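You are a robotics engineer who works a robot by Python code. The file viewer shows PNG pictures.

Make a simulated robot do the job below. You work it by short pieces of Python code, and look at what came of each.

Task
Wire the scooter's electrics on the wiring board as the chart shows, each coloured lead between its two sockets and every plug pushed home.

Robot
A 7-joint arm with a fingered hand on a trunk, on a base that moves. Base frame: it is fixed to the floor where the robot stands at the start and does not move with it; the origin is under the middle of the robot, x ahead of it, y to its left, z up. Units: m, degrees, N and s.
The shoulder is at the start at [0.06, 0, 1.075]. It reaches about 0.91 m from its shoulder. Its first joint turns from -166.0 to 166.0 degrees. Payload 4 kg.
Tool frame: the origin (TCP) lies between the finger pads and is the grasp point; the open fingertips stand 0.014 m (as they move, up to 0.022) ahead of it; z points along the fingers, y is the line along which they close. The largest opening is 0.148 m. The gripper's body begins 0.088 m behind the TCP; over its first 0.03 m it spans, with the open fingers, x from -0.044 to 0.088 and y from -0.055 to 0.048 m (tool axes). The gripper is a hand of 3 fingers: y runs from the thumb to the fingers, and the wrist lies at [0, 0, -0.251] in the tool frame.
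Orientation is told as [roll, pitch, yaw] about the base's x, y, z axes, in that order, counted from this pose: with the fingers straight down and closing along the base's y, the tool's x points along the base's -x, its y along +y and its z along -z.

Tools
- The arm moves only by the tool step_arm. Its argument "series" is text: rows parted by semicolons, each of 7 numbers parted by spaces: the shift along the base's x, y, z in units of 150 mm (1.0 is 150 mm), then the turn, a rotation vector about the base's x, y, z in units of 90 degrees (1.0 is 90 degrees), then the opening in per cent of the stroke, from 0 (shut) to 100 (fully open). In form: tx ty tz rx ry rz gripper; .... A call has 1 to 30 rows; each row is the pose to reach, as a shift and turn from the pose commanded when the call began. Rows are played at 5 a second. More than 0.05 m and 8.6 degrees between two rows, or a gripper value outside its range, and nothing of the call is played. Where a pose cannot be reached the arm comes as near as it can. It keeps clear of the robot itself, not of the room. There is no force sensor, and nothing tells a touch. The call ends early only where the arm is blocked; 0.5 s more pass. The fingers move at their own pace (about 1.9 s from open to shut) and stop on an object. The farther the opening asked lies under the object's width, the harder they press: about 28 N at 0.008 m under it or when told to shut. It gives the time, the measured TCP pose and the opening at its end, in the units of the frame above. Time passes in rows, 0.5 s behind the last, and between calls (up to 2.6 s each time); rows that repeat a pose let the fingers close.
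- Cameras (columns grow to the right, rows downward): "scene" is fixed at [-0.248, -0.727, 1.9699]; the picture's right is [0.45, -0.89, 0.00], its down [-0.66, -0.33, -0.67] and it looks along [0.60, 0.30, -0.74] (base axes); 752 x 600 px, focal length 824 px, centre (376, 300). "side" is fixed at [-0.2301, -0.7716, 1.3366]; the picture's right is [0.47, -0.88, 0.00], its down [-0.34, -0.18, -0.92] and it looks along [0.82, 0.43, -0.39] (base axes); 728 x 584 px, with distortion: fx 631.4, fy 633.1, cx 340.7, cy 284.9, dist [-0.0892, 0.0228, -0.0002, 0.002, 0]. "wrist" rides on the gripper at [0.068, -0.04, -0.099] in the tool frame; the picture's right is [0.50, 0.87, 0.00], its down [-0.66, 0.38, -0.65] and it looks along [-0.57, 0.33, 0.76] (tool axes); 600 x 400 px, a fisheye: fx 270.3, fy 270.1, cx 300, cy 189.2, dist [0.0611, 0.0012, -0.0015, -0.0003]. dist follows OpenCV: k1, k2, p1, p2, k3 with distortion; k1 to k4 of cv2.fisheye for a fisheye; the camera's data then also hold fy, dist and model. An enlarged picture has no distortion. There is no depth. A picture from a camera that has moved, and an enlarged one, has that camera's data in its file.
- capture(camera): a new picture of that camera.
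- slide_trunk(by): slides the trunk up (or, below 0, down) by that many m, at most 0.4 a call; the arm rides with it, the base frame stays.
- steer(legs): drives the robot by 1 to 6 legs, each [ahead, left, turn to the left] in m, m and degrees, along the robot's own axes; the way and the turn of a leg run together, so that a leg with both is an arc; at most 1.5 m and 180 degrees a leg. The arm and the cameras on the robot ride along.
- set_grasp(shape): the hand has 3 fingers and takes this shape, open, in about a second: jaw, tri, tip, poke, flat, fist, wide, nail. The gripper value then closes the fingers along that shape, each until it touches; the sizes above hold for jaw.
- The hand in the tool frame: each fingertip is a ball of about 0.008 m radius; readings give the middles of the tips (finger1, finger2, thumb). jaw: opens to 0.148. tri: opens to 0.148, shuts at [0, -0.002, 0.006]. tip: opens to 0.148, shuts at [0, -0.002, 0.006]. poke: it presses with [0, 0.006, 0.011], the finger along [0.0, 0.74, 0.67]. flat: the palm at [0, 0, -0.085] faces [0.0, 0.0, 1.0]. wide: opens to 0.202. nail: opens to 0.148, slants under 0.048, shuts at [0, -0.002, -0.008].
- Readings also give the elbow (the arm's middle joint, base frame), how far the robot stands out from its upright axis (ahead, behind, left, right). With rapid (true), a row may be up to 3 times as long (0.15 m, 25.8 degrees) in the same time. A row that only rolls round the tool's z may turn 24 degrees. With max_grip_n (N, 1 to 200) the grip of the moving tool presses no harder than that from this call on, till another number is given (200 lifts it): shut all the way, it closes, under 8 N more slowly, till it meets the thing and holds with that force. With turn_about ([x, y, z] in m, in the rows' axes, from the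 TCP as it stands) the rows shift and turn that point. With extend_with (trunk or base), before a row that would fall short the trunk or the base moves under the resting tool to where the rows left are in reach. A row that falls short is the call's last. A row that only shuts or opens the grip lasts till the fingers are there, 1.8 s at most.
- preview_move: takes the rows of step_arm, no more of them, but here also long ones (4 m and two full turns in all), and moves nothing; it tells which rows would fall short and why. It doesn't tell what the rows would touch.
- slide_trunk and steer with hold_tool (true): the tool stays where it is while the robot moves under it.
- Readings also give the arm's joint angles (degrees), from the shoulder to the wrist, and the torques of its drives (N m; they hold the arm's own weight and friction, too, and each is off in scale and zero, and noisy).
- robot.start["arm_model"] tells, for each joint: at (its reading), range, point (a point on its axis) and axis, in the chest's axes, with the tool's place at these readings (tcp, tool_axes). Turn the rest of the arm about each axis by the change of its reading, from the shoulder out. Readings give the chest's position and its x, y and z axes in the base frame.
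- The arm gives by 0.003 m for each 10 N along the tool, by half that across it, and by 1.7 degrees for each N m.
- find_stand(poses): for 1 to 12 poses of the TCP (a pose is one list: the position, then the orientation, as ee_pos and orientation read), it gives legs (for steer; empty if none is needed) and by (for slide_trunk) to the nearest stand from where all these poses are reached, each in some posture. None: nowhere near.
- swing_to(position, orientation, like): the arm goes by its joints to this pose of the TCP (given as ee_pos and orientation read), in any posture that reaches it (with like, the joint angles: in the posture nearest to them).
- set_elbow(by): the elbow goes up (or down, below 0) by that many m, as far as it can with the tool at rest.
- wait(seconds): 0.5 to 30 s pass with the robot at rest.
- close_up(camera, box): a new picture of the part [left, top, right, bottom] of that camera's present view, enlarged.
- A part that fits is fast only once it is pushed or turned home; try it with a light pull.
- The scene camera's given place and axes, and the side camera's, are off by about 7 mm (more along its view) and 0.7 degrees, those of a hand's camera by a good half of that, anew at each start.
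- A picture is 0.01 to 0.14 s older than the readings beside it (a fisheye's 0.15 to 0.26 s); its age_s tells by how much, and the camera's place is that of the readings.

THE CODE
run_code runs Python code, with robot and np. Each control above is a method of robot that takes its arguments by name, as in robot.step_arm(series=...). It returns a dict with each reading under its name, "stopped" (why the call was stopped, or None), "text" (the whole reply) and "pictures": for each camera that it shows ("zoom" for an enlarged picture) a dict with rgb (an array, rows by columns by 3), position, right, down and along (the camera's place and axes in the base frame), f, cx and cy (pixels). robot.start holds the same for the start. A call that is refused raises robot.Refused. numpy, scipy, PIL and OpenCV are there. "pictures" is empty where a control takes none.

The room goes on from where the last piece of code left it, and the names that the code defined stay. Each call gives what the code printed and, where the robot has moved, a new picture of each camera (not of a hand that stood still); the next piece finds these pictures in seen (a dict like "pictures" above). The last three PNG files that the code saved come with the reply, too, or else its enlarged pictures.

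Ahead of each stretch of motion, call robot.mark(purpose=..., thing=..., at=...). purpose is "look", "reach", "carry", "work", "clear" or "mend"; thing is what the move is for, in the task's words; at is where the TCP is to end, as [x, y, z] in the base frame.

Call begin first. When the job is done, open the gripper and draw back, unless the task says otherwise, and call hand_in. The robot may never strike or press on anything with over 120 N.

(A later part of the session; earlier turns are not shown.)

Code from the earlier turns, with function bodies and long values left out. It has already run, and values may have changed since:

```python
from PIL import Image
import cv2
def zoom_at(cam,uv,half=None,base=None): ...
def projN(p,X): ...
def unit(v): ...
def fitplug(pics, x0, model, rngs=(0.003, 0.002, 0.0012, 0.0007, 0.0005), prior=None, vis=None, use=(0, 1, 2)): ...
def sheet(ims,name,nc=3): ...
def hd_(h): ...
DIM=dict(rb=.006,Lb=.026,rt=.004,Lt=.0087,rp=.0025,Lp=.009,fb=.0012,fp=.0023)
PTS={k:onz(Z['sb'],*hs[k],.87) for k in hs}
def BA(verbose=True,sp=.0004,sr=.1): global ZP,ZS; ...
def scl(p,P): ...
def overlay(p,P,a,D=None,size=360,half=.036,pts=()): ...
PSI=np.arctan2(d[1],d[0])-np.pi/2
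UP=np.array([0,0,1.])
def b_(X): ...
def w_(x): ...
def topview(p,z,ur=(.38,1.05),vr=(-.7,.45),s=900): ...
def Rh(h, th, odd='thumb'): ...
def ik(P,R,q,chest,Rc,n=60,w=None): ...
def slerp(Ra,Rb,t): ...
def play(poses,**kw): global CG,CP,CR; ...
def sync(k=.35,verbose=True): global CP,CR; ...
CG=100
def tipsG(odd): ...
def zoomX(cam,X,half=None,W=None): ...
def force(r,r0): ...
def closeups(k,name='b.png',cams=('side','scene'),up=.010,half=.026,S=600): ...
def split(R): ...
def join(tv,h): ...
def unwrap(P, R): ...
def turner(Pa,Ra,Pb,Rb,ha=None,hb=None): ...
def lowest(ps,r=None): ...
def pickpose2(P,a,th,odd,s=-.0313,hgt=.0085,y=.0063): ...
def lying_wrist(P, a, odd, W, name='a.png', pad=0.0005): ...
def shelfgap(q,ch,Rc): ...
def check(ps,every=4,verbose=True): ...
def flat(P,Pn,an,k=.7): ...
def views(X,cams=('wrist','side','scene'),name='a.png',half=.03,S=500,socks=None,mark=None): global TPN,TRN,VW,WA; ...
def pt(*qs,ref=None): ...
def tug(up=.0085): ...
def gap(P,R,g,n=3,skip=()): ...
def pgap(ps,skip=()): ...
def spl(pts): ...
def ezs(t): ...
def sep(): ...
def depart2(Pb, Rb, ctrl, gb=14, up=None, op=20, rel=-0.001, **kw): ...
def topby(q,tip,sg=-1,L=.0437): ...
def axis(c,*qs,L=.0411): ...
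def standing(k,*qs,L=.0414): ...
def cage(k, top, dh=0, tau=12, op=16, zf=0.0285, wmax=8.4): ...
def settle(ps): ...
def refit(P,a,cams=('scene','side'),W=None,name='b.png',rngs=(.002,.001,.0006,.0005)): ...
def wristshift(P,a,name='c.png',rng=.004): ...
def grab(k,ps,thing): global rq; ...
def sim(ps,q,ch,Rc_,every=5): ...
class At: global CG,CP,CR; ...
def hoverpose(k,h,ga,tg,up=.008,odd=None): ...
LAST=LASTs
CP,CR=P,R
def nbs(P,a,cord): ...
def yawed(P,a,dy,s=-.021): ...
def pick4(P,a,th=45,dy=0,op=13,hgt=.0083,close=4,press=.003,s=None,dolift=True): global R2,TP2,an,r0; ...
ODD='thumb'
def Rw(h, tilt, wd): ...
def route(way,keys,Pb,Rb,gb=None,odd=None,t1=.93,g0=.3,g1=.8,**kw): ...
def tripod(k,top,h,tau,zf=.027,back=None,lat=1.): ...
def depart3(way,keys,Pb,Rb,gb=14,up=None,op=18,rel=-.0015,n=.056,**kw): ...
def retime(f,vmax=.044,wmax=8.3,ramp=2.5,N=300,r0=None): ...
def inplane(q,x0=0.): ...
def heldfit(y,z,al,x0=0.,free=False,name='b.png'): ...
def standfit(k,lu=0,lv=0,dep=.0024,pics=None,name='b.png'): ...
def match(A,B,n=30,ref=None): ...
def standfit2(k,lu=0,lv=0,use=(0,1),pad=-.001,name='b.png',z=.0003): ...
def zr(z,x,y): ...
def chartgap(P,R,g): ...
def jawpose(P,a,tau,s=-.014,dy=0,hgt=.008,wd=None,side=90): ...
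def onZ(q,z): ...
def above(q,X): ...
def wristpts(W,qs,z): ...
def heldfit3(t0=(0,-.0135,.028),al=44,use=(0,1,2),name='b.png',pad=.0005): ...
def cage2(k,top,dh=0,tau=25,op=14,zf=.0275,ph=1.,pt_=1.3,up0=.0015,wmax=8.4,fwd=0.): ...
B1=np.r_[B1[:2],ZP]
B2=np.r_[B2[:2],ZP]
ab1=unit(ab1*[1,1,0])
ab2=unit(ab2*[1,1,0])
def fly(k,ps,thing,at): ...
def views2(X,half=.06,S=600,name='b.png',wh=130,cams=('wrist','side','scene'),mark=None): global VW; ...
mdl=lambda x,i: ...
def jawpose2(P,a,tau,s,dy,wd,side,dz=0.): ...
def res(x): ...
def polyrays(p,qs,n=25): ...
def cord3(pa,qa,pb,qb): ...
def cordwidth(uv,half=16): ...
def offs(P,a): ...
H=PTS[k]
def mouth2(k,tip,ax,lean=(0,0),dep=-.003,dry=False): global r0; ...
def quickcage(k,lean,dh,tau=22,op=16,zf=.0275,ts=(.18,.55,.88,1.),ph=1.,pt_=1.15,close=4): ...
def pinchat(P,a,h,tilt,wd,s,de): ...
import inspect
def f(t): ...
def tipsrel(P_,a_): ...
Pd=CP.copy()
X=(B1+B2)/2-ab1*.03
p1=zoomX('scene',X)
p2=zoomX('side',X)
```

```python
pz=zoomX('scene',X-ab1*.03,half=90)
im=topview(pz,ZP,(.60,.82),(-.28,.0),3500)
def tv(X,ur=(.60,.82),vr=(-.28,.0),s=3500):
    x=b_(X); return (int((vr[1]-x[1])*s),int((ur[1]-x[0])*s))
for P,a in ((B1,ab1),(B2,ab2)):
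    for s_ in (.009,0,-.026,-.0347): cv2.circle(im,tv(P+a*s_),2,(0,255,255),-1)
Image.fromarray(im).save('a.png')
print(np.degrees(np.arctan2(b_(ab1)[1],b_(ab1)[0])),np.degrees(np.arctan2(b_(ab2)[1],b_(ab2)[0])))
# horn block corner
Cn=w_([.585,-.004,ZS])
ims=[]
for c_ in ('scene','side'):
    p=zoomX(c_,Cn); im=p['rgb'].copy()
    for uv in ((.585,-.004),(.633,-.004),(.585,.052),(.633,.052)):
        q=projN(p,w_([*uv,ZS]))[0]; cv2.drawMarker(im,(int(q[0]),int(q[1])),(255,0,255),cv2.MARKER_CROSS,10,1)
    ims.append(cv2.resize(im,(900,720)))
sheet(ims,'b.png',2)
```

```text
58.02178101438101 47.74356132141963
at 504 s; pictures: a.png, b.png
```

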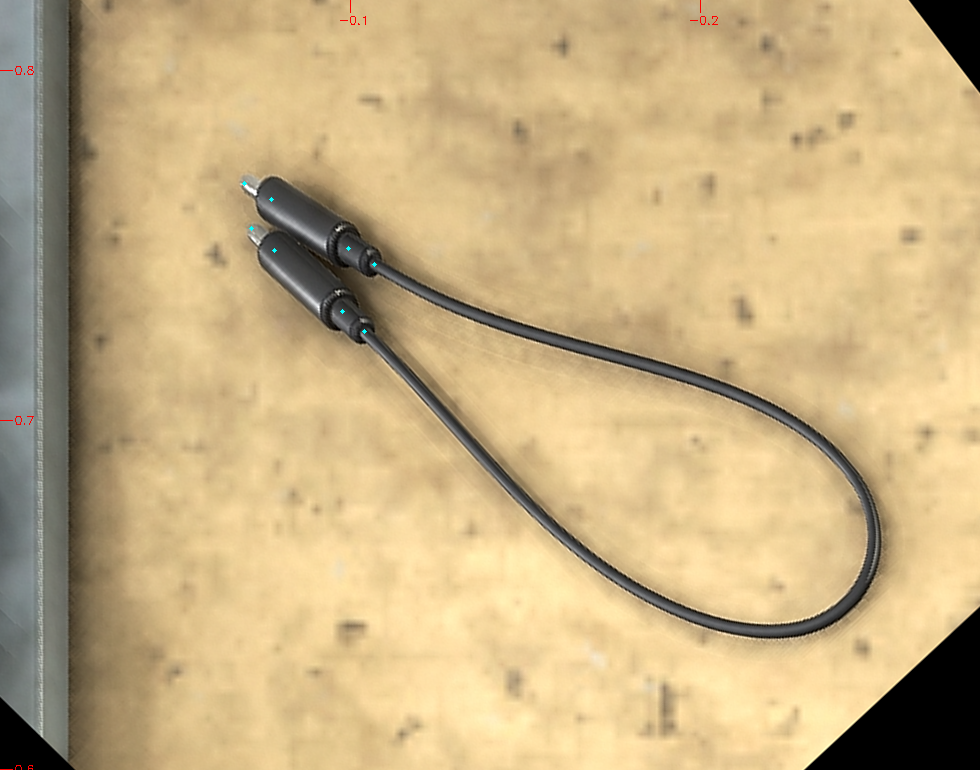

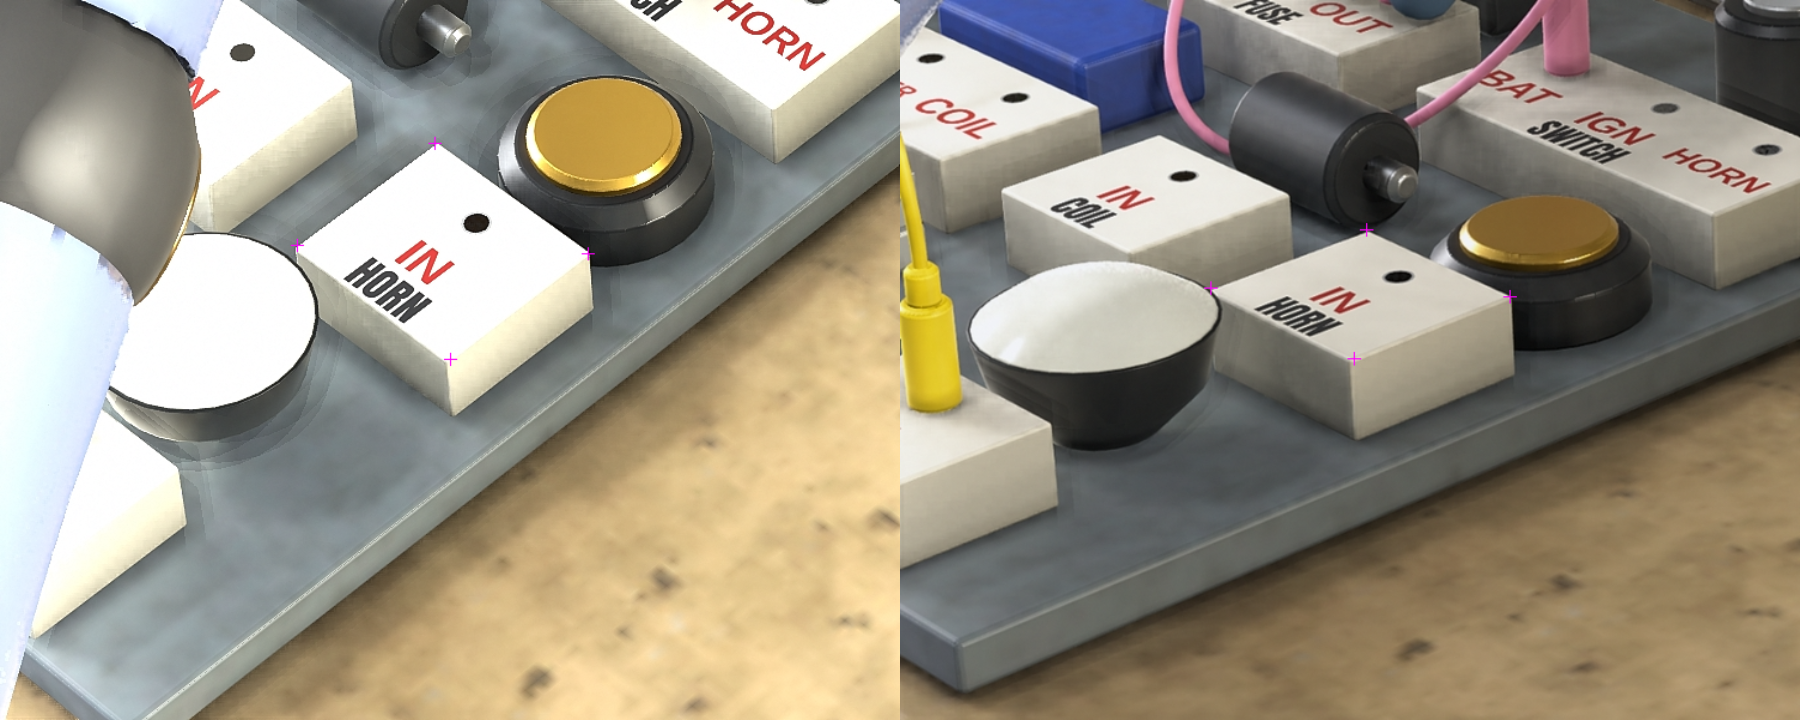

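```python
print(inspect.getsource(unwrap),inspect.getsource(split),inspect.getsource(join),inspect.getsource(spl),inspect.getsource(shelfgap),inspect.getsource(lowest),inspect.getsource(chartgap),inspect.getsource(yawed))
views2(H+UP*.05,half=.075,S=600,wh=190,mark=H)
```

```text
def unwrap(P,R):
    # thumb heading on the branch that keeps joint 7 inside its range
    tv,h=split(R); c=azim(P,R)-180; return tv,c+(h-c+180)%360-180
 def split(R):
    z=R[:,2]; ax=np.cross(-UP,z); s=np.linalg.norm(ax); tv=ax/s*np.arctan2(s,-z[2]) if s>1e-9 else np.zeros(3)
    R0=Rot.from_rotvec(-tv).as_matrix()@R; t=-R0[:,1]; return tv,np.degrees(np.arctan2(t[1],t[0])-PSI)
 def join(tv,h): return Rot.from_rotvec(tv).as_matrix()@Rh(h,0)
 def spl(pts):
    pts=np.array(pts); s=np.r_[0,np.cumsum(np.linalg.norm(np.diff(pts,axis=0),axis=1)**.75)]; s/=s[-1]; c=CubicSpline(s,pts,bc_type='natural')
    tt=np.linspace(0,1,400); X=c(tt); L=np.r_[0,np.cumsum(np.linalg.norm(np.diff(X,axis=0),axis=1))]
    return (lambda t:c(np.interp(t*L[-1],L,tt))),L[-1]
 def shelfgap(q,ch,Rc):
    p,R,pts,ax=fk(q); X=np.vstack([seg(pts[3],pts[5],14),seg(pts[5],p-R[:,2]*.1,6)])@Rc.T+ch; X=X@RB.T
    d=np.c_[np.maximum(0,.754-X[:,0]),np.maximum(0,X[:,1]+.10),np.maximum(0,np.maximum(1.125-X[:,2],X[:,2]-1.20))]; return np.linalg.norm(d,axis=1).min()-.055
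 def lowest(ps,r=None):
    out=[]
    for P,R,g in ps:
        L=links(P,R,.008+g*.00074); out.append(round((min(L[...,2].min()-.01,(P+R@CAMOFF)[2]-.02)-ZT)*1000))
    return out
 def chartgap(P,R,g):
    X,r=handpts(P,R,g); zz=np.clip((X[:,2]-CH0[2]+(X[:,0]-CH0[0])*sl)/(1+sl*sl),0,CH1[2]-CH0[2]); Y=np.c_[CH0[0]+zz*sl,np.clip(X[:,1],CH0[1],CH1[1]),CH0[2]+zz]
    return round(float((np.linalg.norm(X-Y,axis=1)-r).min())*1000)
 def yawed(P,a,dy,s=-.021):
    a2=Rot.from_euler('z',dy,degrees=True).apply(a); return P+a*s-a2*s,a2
at 504 s; pictures: b.png
```

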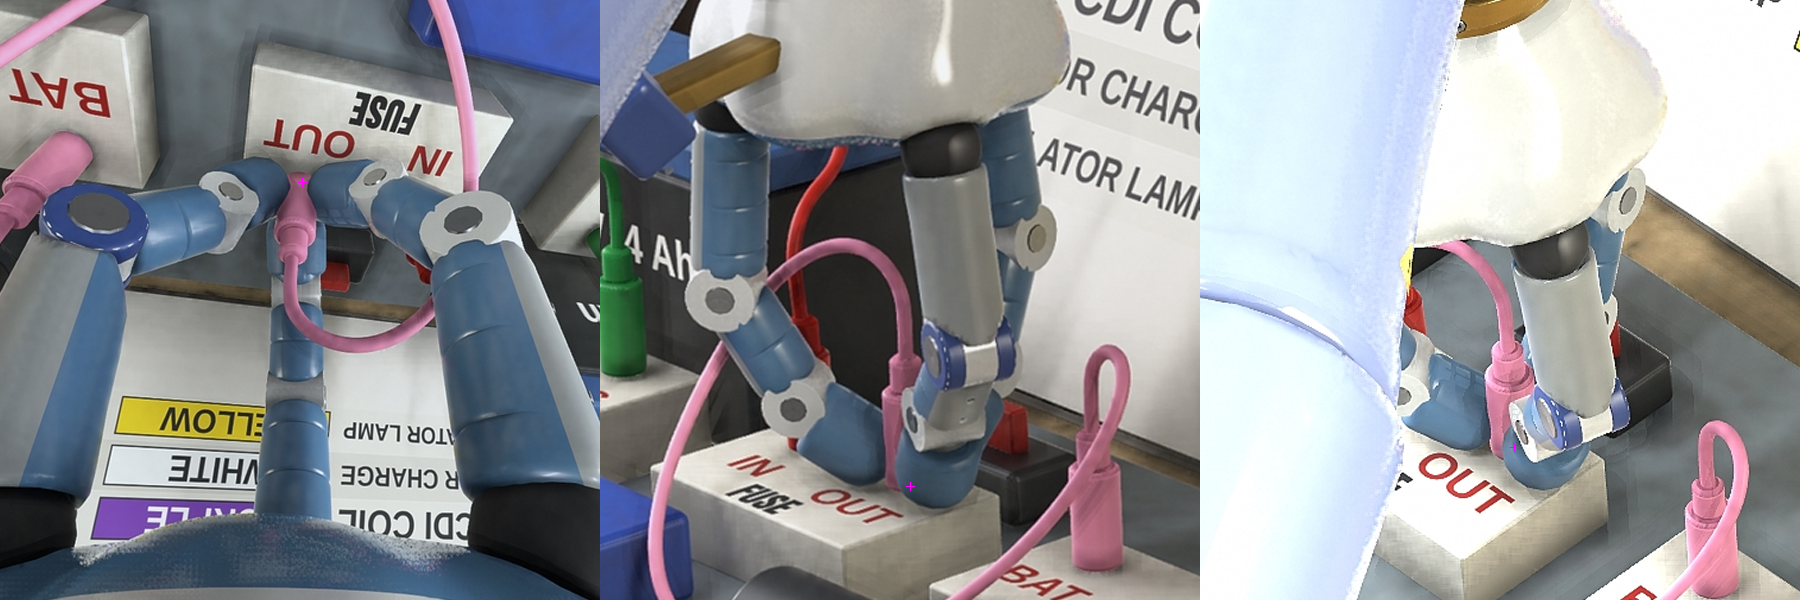

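```python
def fpose(P,a,th,s,lat,hgt,op,dy=0):
    # the line between the two fingers crosses the plug's line at s, lat to the right, hgt over the top the plug lies on
    h=np.degrees(np.arctan2(a[1],a[0])-PSI); R=Rh(h+dy,th); M=P+a*s+np.cross(a,UP)*lat+UP*(hgt-.006)
    return M-R@np.array([0,(.0075+op*.00074)/2,.0057]),R,op
Pb,Rb,_=fpose(B2,ab2,32,-.048,-.0017,.026,11)
print(b_(Pb),unwrap(Pb,Rb)[1],unwrap(CP,CR)[1])
P0=CP-UP*.002
pre=[(P0,CR,8),(P0+UP*.004,Rw(252,4.5,205),13),(P0+UP*.014,Rw(252,6,210),16),(P0+UP*.034,Rw(252,8,215),16),(P0+UP*.058,Rw(250,10,215),16)]
with At(*pre[-1]): ps=route([(.725,.15,.968),(.705,.04,.975),(.705,-.08,.93),b_(Pb+UP*.03)],[(.15,232,14,215),(.45,150,22,215),(.75,75,30,225)],Pb,Rb,gb=11,r0=.9)
ps=settle(pre+ps); check(ps); pgap(ps); print([chartgap(*p) for p in ps])
```

```text
[ 0.7174 -0.1103  0.8542] -312.25643867858037 -108.00000000000003
   3 [-21  56  38  30 -32  91 -33] [0.741 0.171 0.908] 0.173
   7 [-10  40  39  51 -25  81 -10] [0.72  0.137 0.975] 0.156
   11 [ -2  29  36  67 -17  70  18] [0.711 0.089 0.981] 0.126
   15 [ 3 22 31 78 -9 62 43] [0.706 0.049 0.977] 0.096
   19 [ 7 17 26 87  1 56 64] [0.702 0.006 0.968] 0.069
   23 [12 14 22 94 13 51 82] [ 0.701 -0.038  0.955] 0.058
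   27 [17 15 18 98 23 48 98] [ 0.706 -0.084  0.926] 0.065
   31 [ 19  21  15 102  30  42 107] [ 0.718 -0.111  0.861] 0.081
   33 [ 19  22  15 102  31  41 106] [ 0.717 -0.11   0.854] 0.084
rows 34 ik err 0.0001 shelf gap 0.058 joint margin 18 lowest [38, 41, 51, 70, 94, 109, 127, 135, 139, 140, 140, 140, 139, 139, 138, 137, 136, 134, 131, 128, 124, 120, 116, 112, 107, 101, 94, 85, 75, 62, 42, 22, 16, 16]
least gap ('bFUSE', 1) at row 0 of 34 [1, 5, 9, 14, 30, 47, 66, 71, 73, 75, 77, 77, 79, 80, 81, 83, 84, 84, 85, 88, 89, 88, 87, 87, 87, 88, 88, 89, 90, 87, 82, 75, 72, 72]
[91, 91, 95, 106, 119, 133, 150, 160, 166, 170, 174, 177, 181, 184, 186, 186, 185, 183, 181, 179, 178, 176, 174, 172, 170, 169, 166, 162, 158, 149, 137, 130, 128, 128]
at 504 s; pictures: none, as the robot has not moved
```

```python
r=fly('FOUT',ps,'black plug',fpose(B2,ab2,43,-.021,0,.0083,13)[0])
closeups('FOUT',name='c.png',S=400)
W=sync()
B2n,ab2n=refit(B2,ab2,name='b.png')
Pn,an_=lying_wrist(B2,ab2,ODD,W)
```

```text
err mm [ 0.2 -1.6 -0.1] deg [-0.13 -0.05  0.  ]
front(b) [ 0.745  -0.0825  0.8278] hd 46.8 pitch -0.1 0.04 25
wrist sees it off by [0.1 0.  0. ] turn -0.2 0.11 104
at 511 s; pictures: scene, wrist, side, c.png, b.png, a.png
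```

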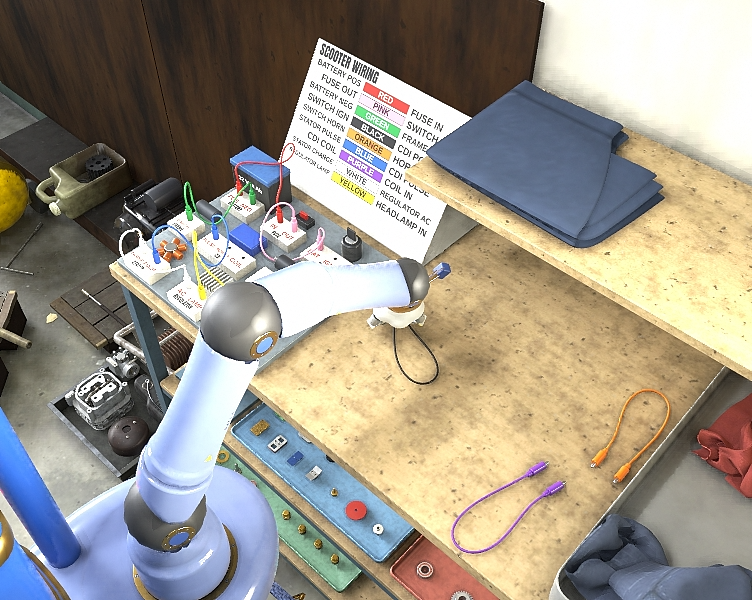

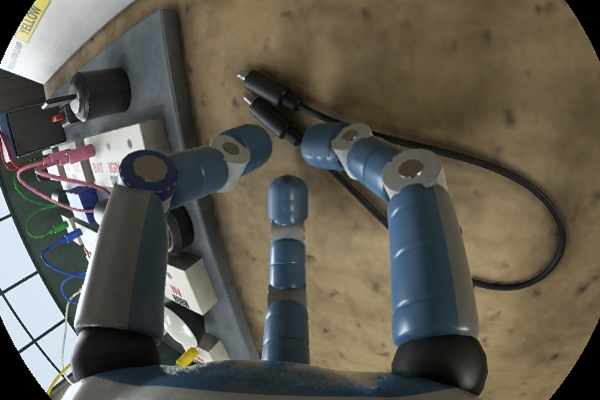

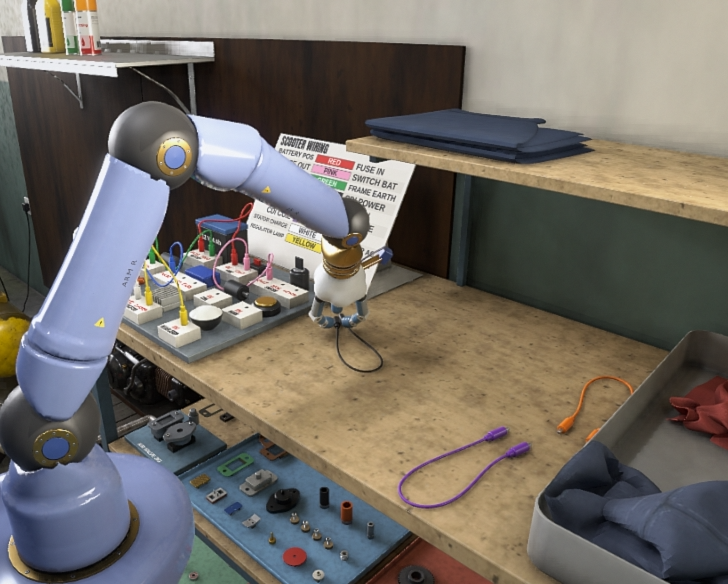

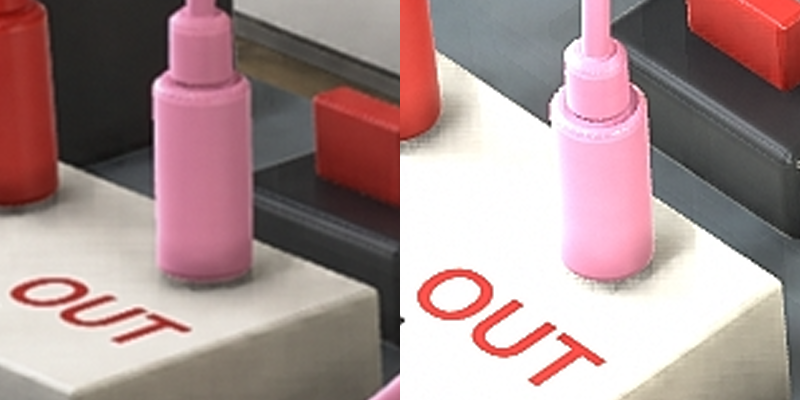

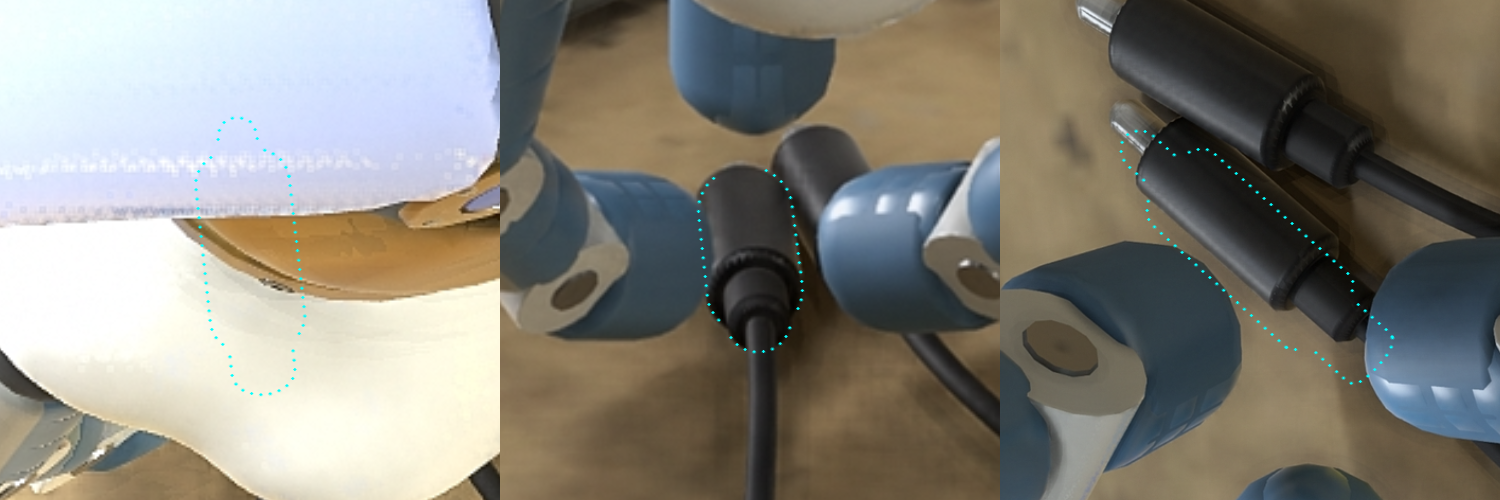

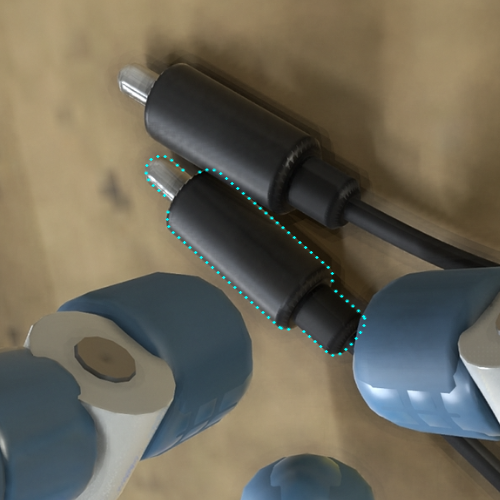

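```python
ims=[]
for kk_ in ('FOUT','SBAT','FIN','BNEG','HEADIN'):
    p=zoomX('side',PTS[kk_]+UP*.014); sc=scl(p,PTS[kk_]); q=projN(p,PTS[kk_]+UP*.014)[0]; h=.026*sc; S=500; kk=S/(2*h)
    M=np.array([[kk,0,-(q[0]-h)*kk+.5*kk-.5],[0,kk,-(q[1]-h)*kk+.5*kk-.5]]); im=cv2.warpAffine(p['rgb'],M,(S,S),flags=cv2.INTER_CUBIC)
    for z_,r_ in ((0,.006),(.026,.006),(.0347,.004)):
        for an__ in np.linspace(0,2*np.pi,24,endpoint=False):
            x=(projN(p,PTS[kk_]+UP*z_+hd_(an__)*r_)[0]-(q-h))*kk-.5; cv2.circle(im,(int(round(x[0])),int(round(x[1]))),1,(0,255,255),-1)
    ims.append(im[:,70:430])
Image.fromarray(np.hstack(ims)).save('a.png')
```

```text
at 511 s; pictures: a.png
```

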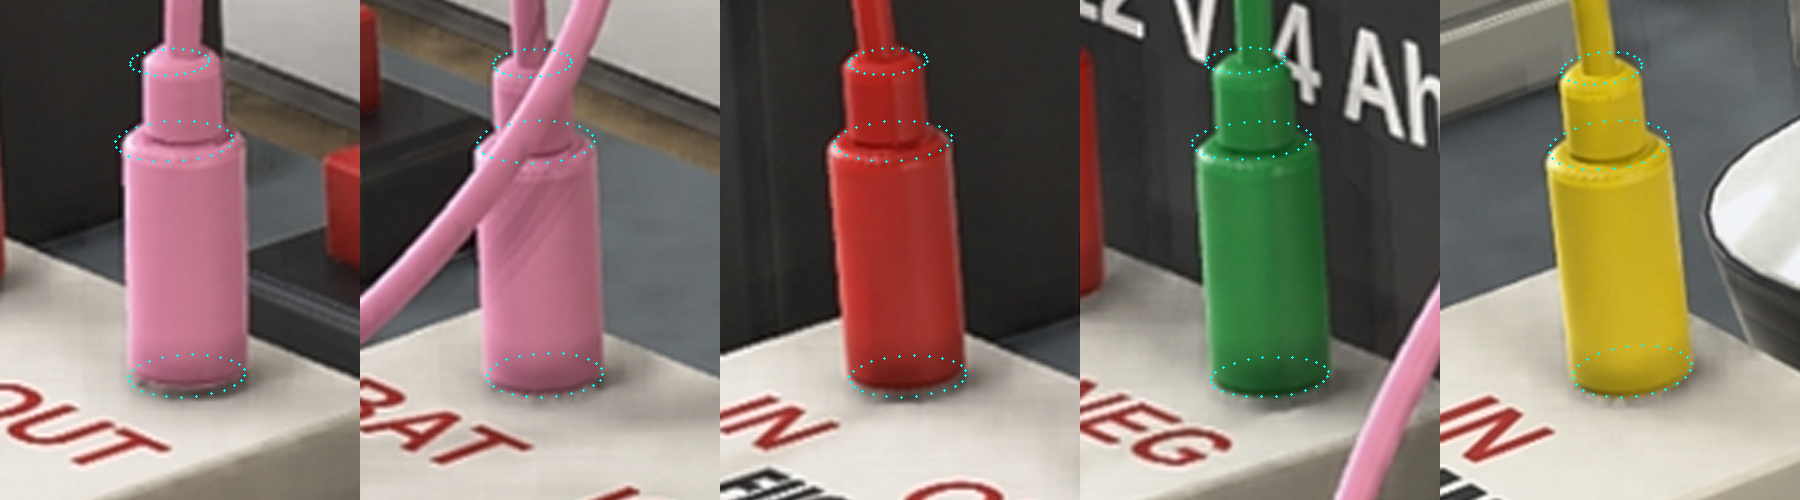

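```python
def seat(k_,cams=('side','scene'),name=None):
    H_=PTS[k_]; pics=[zoomX(c,H_+UP*.014) for c in cams]
    def mdl(x,i):
        a=-unit(w_([np.tan(x[0]),np.tan(x[1]),1.])); return H_+w_(x[2:5]),a,DIM
    x,m,n,E=fitplug(pics,np.zeros(5),mdl,rngs=(.001,.0007,.0005),prior=lambda x:x[2:4]/.0004); P,a,_=mdl(x,0)
    print(k_,'lean',np.degrees(x[:2]).round(1),'front',(x[2:]*1000).round(2),round(m,2),n); return [overlay(p,P,a,size=300,half=.028) for p in pics]
ims=[]
for kk_ in ('FOUT','FIN','BNEG','BPOS','EARTH','CPULSE'):
    try: ims+=seat(kk_)
    except Exception as e: print(kk_,e)
sheet(ims,'a.png',6)
```

```text
FOUT lean [2.4 0.5] front [-0.01 -0.61  0.63] 0.1 193
FIN lean [0.3 2.2] front [-0.01 -0.03  0.15] 0.12 195
BNEG lean [0.9 0.4] front [ 0.01 -0.47 -0.3 ] 0.17 206
BPOS lean [1.8 1. ] front [ 0.01 -0.22 -0.24] 0.17 201
EARTH lean [0.7 1.2] front [ 0.02 -0.08 -0.63] 0.14 190
CPULSE lean [0.4 0.8] front [-0.02 -0.26 -0.54] 0.16 207
at 511 s; pictures: a.png
```

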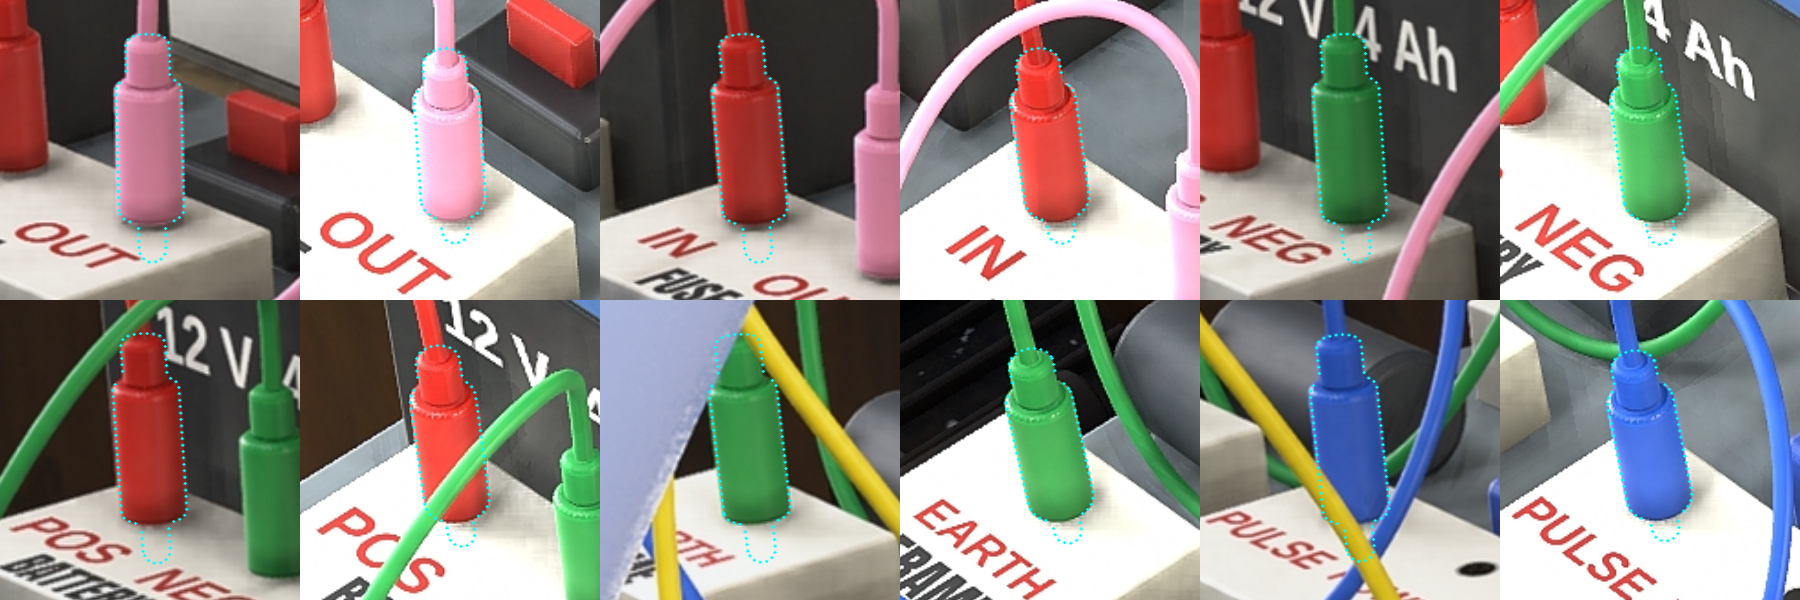

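```python
P,a=B2.copy(),ab2.copy()
spec=[(34,-.047,-.0015,.015,11),(35,-.0455,-.0012,.0090,11),(35,-.040,.0003,.0087,13),(35,-.033,.002,.0087,16),(35,-.026,.0045,.0087,20),(36,-.020,.007,.0087,24),(37,-.018,.008,.0087,25),(40,-.0195,.004,.0092,19),(43,-.021,.0005,.0095,14)]
ps=settle([fpose(P,a,*x) for x in spec]); check(ps,verbose=False); pgap(ps)
robot.mark(purpose='reach',thing='black plug (nudge its twin aside)',at=ps[-1][0].tolist())
r0=LAST; r=play(ps,max_grip_n=5); print(force(r,r0),tipsG(ODD))
W=sync(); views(P-a*.018,half=.04,S=600)
```

```text
rows 10 ik err 0.0001 shelf gap 0.081 joint margin 40 lowest [5, -1, -2, -2, -2, -2, -2, -1, -1, -1]
least gap ('board', 47) at row 6 of 10 [69, 68, 64, 58, 52, 48, 47, 50, 52, 52]
[ 1.  -0.6  0.2] [[15.8, 8.7, 5.6], [-15.9, 9.2, 5.6], [0.3, -18.1, 5.6]]
err mm [ 0.4 -0.1 -0.5] deg [ 0.22 -0.2  -0.03]
at 514 s; pictures: scene, wrist, side, a.png
```

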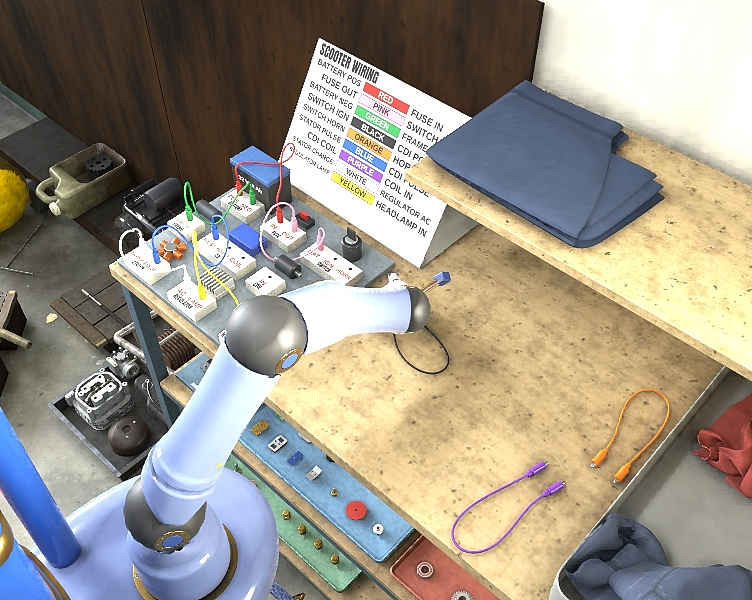

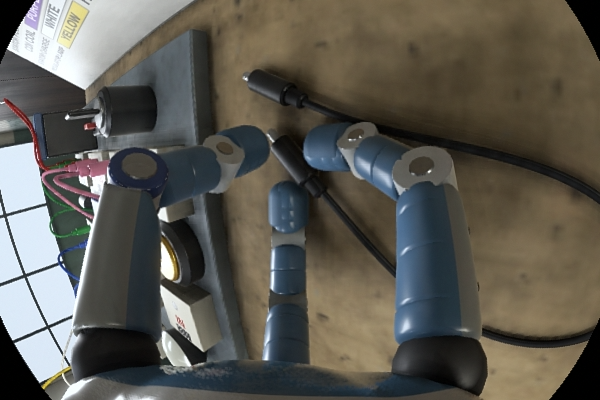

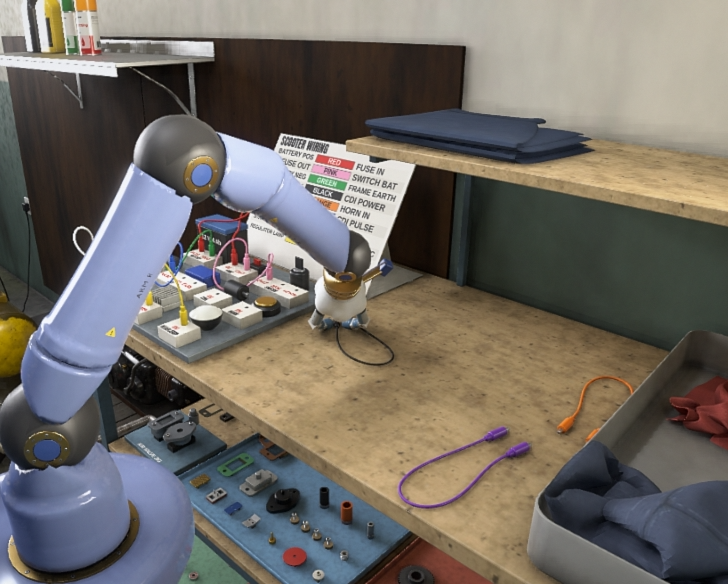

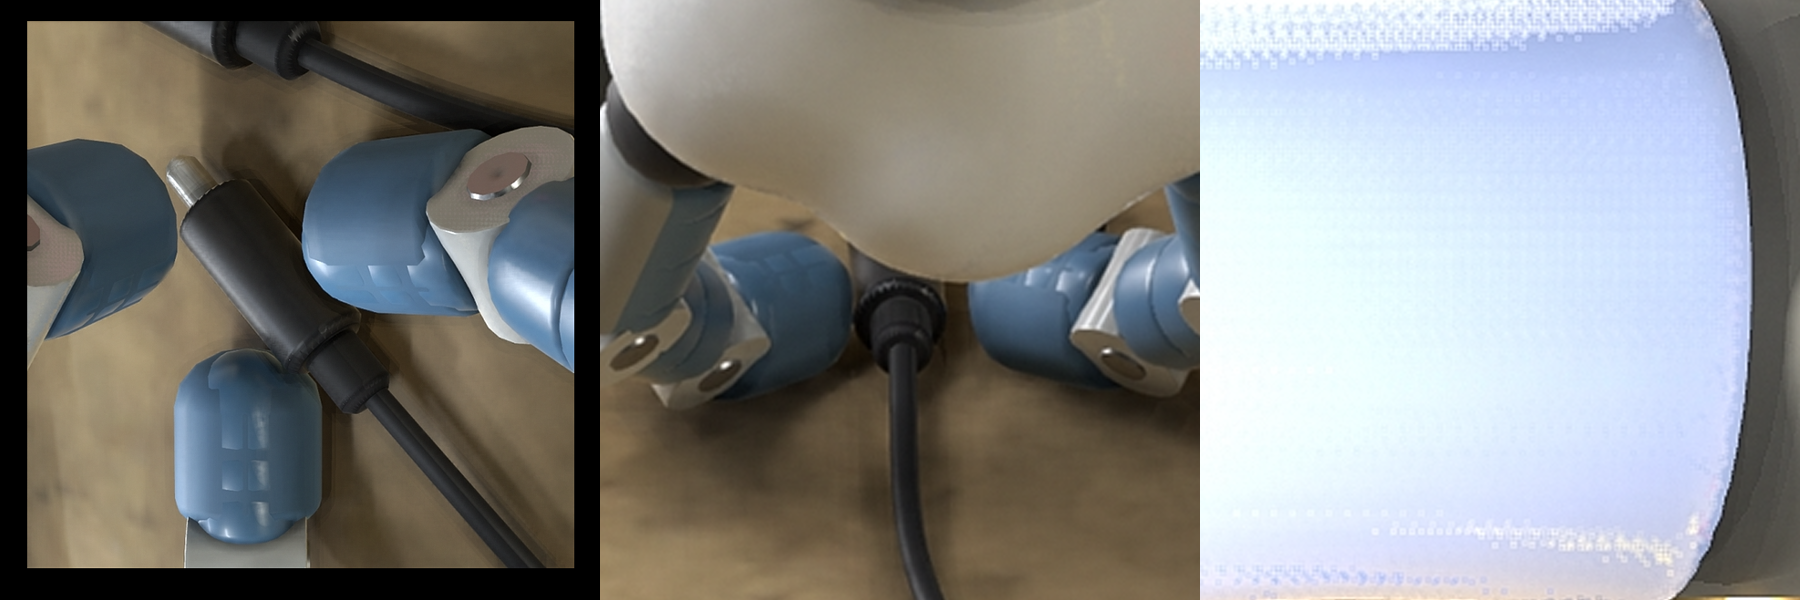

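```python
Pn,an_=lying_wrist(B2,ab2,ODD,W)
CN=w_([.585,-.004,ZS])
def corner_plug(hd,sc=.0185):
    a=hd_(np.radians(hd)+PSI); return CN+a*sc+UP*.006,a
q0=np.array(LAST['joint angles']); ch=np.array(LAST['chest position']); Rc_=np.array(LAST['chest axes']).T
for hd in (50,55,60,65,70):
    Pc,ac=corner_plug(hd)
    for th,hg,op in ((43,.0083,9),(62,-.0005,12)):
        p=fpose(Pc,ac,th,-.0215,0,hg,op); q=q0
        for t in np.linspace(0,1,8): q,e,el=ik(CP+(p[0]-CP)*t,slerp(CR,p[1],t),q,ch,Rc_)
        print(hd,th,np.round(q),round(e,4),np.round(b_(el),2),gap(*p,n=4))
```

```text
wrist sees it off by [0.4 1.  0. ] turn -3.2 0.12 81
50 43 [ 30.  -2.  34. 135.  68.  33.  79.] 0.0 [ 0.21 -0.15  1.25] [('bHORN', 5), ('lamp', 7), ('board', 22), ('bHEAD', 28)]
50 62 [ 48.   6.  45. 146. 108.  44.  30.] 0.0 [ 0.25 -0.19  1.25] [('bHORN', 4), ('lamp', 6), ('board', 10), ('bHEAD', 21)]
55 43 [ 31.   0.  33. 133.  65.  36.  77.] 0.0 [ 0.22 -0.16  1.25] [('bHORN', 5), ('lamp', 9), ('board', 22), ('bHEAD', 31)]
55 62 [ 49.   9.  44. 143.  99.  45.  33.] 0.0 [ 0.26 -0.2   1.24] [('bHORN', 3), ('lamp', 8), ('board', 10), ('bHEAD', 25)]
60 43 [ 31.   2.  33. 130.  61.  40.  75.] 0.0 [ 0.24 -0.17  1.25] [('bHORN', 4), ('lamp', 12), ('board', 22), ('bHEAD', 34)]
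60 62 [ 49.  12.  44. 140.  91.  47.  36.] 0.0 [ 0.27 -0.22  1.24] [('bHORN', 2), ('board', 10), ('lamp', 11), ('bHEAD', 29)]
65 43 [ 32.   5.  33. 128.  58.  43.  73.] 0.0 [ 0.25 -0.17  1.25] [('bHORN', 3), ('lamp', 14), ('board', 22), ('bHEAD', 37)]
65 62 [ 48.  15.  43. 136.  83.  49.  39.] 0.0 [ 0.28 -0.23  1.23] [('bHORN', 1), ('board', 10), ('lamp', 12), ('bHEAD', 33)]
70 43 [ 32.   7.  33. 125.  54.  46.  72.] 0.0 [ 0.26 -0.18  1.24] [('bHORN', 3), ('lamp', 15), ('board', 22), ('bHEAD', 39)]
70 62 [ 48.  18.  42. 132.  76.  51.  41.] 0.0 [ 0.29 -0.24  1.23] [('bHORN', 0), ('board', 10), ('lamp', 14), ('bHEAD', 36)]
at 514 s; pictures: a.png
```

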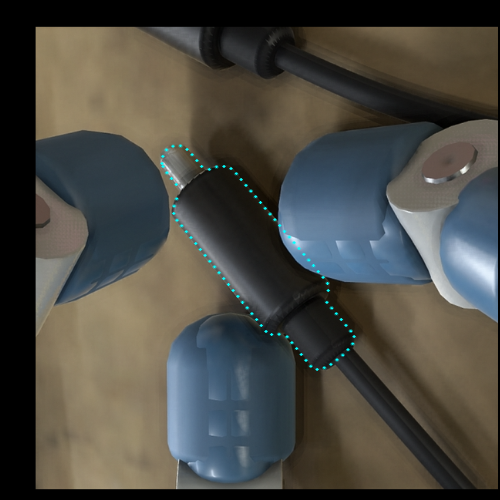

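```python
Pm,am=flat(B2,Pn,an_,.9)
TP2,R2=pickpose2(Pm,am,43,ODD,s=-.021,hgt=.0083); r0=LAST
robot.mark(purpose='reach',thing='black plug',at=TP2.tolist())
r=play([(TP2+UP*.0007,R2,13),(TP2,R2,4),(TP2,R2,4),(TP2-UP*.003,R2,4)],max_grip_n=5)
print('tcp-cmd',np.round(b_(np.array(r['ee_pos'])-CP)*1000,1),'F',force(r,r0),'tips',tipsG(ODD),'open',r['opening'],'sep',round(sep(),1))
views(Pm-am*.018,name='b.png',cams=('wrist','side'))
```

```text
tcp-cmd [-0.4 -0.9  0.5] F [-3.1 -1.6  4.7] tips [[11.4, 5.8, 3.1], [-12.5, 4.9, 3.3], [0.2, -11.6, 4.0]] open 0.0186 sep 23.9
at 520 s; pictures: scene, wrist, side, b.png
```

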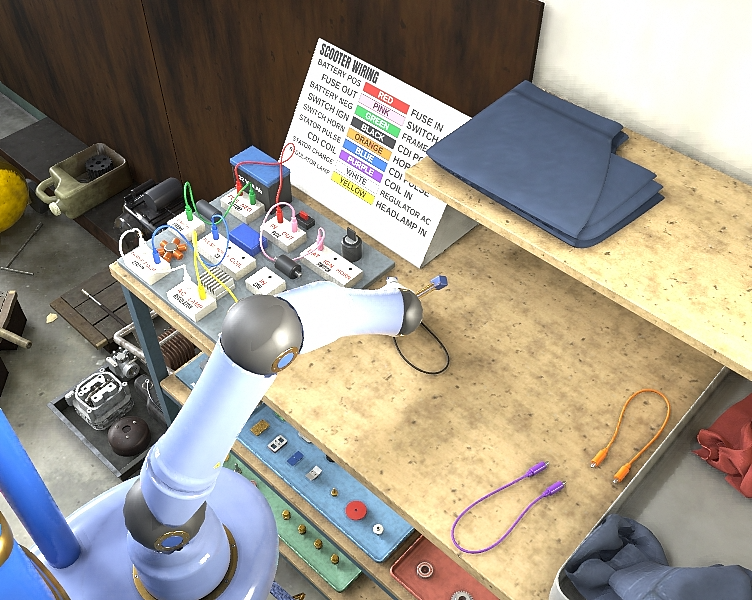

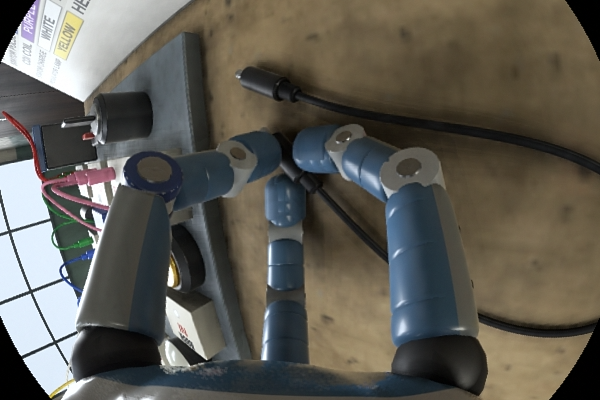

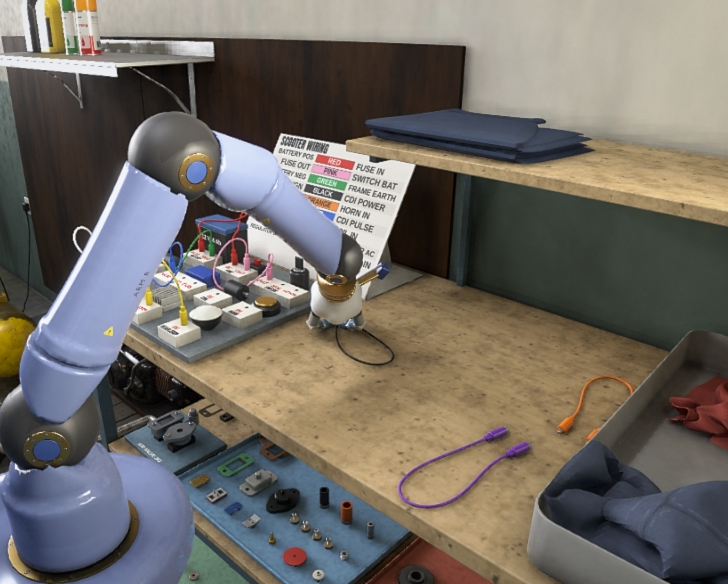

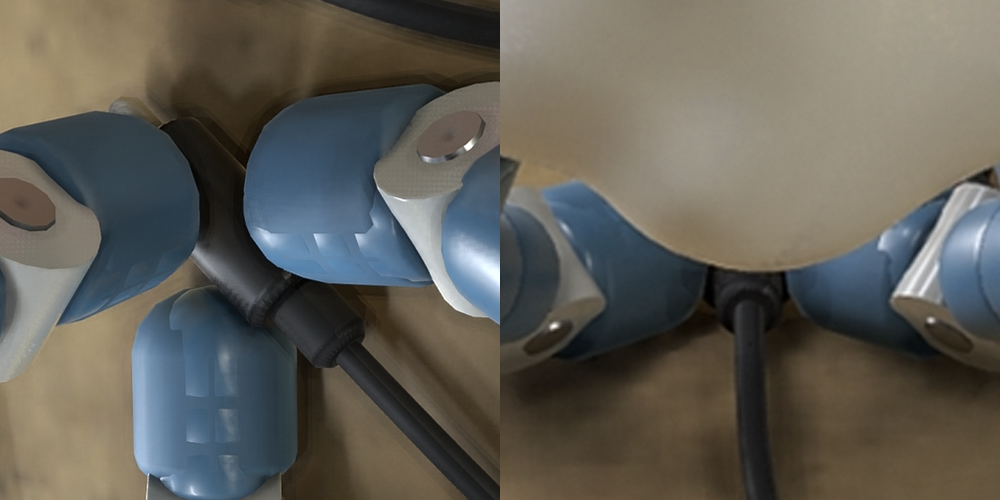

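```python
Pc,ac=corner_plug(62)
Pb,Rb=pickpose2(Pc+UP*.008,ac,43,ODD,s=-.021,hgt=.0083)
pre=[(TP2+UP*z-am*b,CR,CG) for z,b in ((.001,0),(.005,0),(.013,.001))]
with At(*pre[-1]): ps=route([b_(TP2+UP*.034-am*.006),(.665,-.075,.893),b_(Pb+UP*.012-ac*.010)],[],Pb,Rb,r0=1.5,vmax=.03)
ps=settle(pre+ps); check(ps); pgap(ps)
robot.mark(purpose='carry',thing='black plug to the horn block corner for a deeper grip',at=Pb.tolist())
r=play(ps); print(tipsG(ODD),round(sep(),1))
W=sync(); views(Pc+UP*.008-ac*.014,half=.034,S=600,socks=['HORNIN'],mark=CN)
```

```text
3 [ 26  23  23 107  49  33  90] [ 0.733 -0.094  0.858] 0.107
   7 [ 31  10  26 117  51  46  81] [ 0.641 -0.063  0.897] 0.145
   11 [ 29   2  30 129  59  43  76] [ 0.582 -0.008  0.886] 0.198
   13 [ 29   2  30 129  59  42  76] [ 0.584 -0.005  0.882] 0.198
rows 14 ik err 0.0001 shelf gap 0.1 joint margin 18 lowest [-1, 3, 11, 21, 43, 51, 55, 59, 63, 64, 58, 48, 45, 45]
least gap ('bHORN', 9) at row 13 of 14 [54, 54, 55, 60, 68, 66, 61, 54, 45, 34, 26, 13, 10, 9]
[[11.8, 5.1, 3.6], [-12.0, 4.4, 4.1], [0.0, -10.8, 4.0]] 23.8
err mm [0.9 1.3 0.3] deg [ 0.23  0.09 -0.07]
HORNIN 1.0 ok;
at 526 s; pictures: scene, wrist, side, a.png
```

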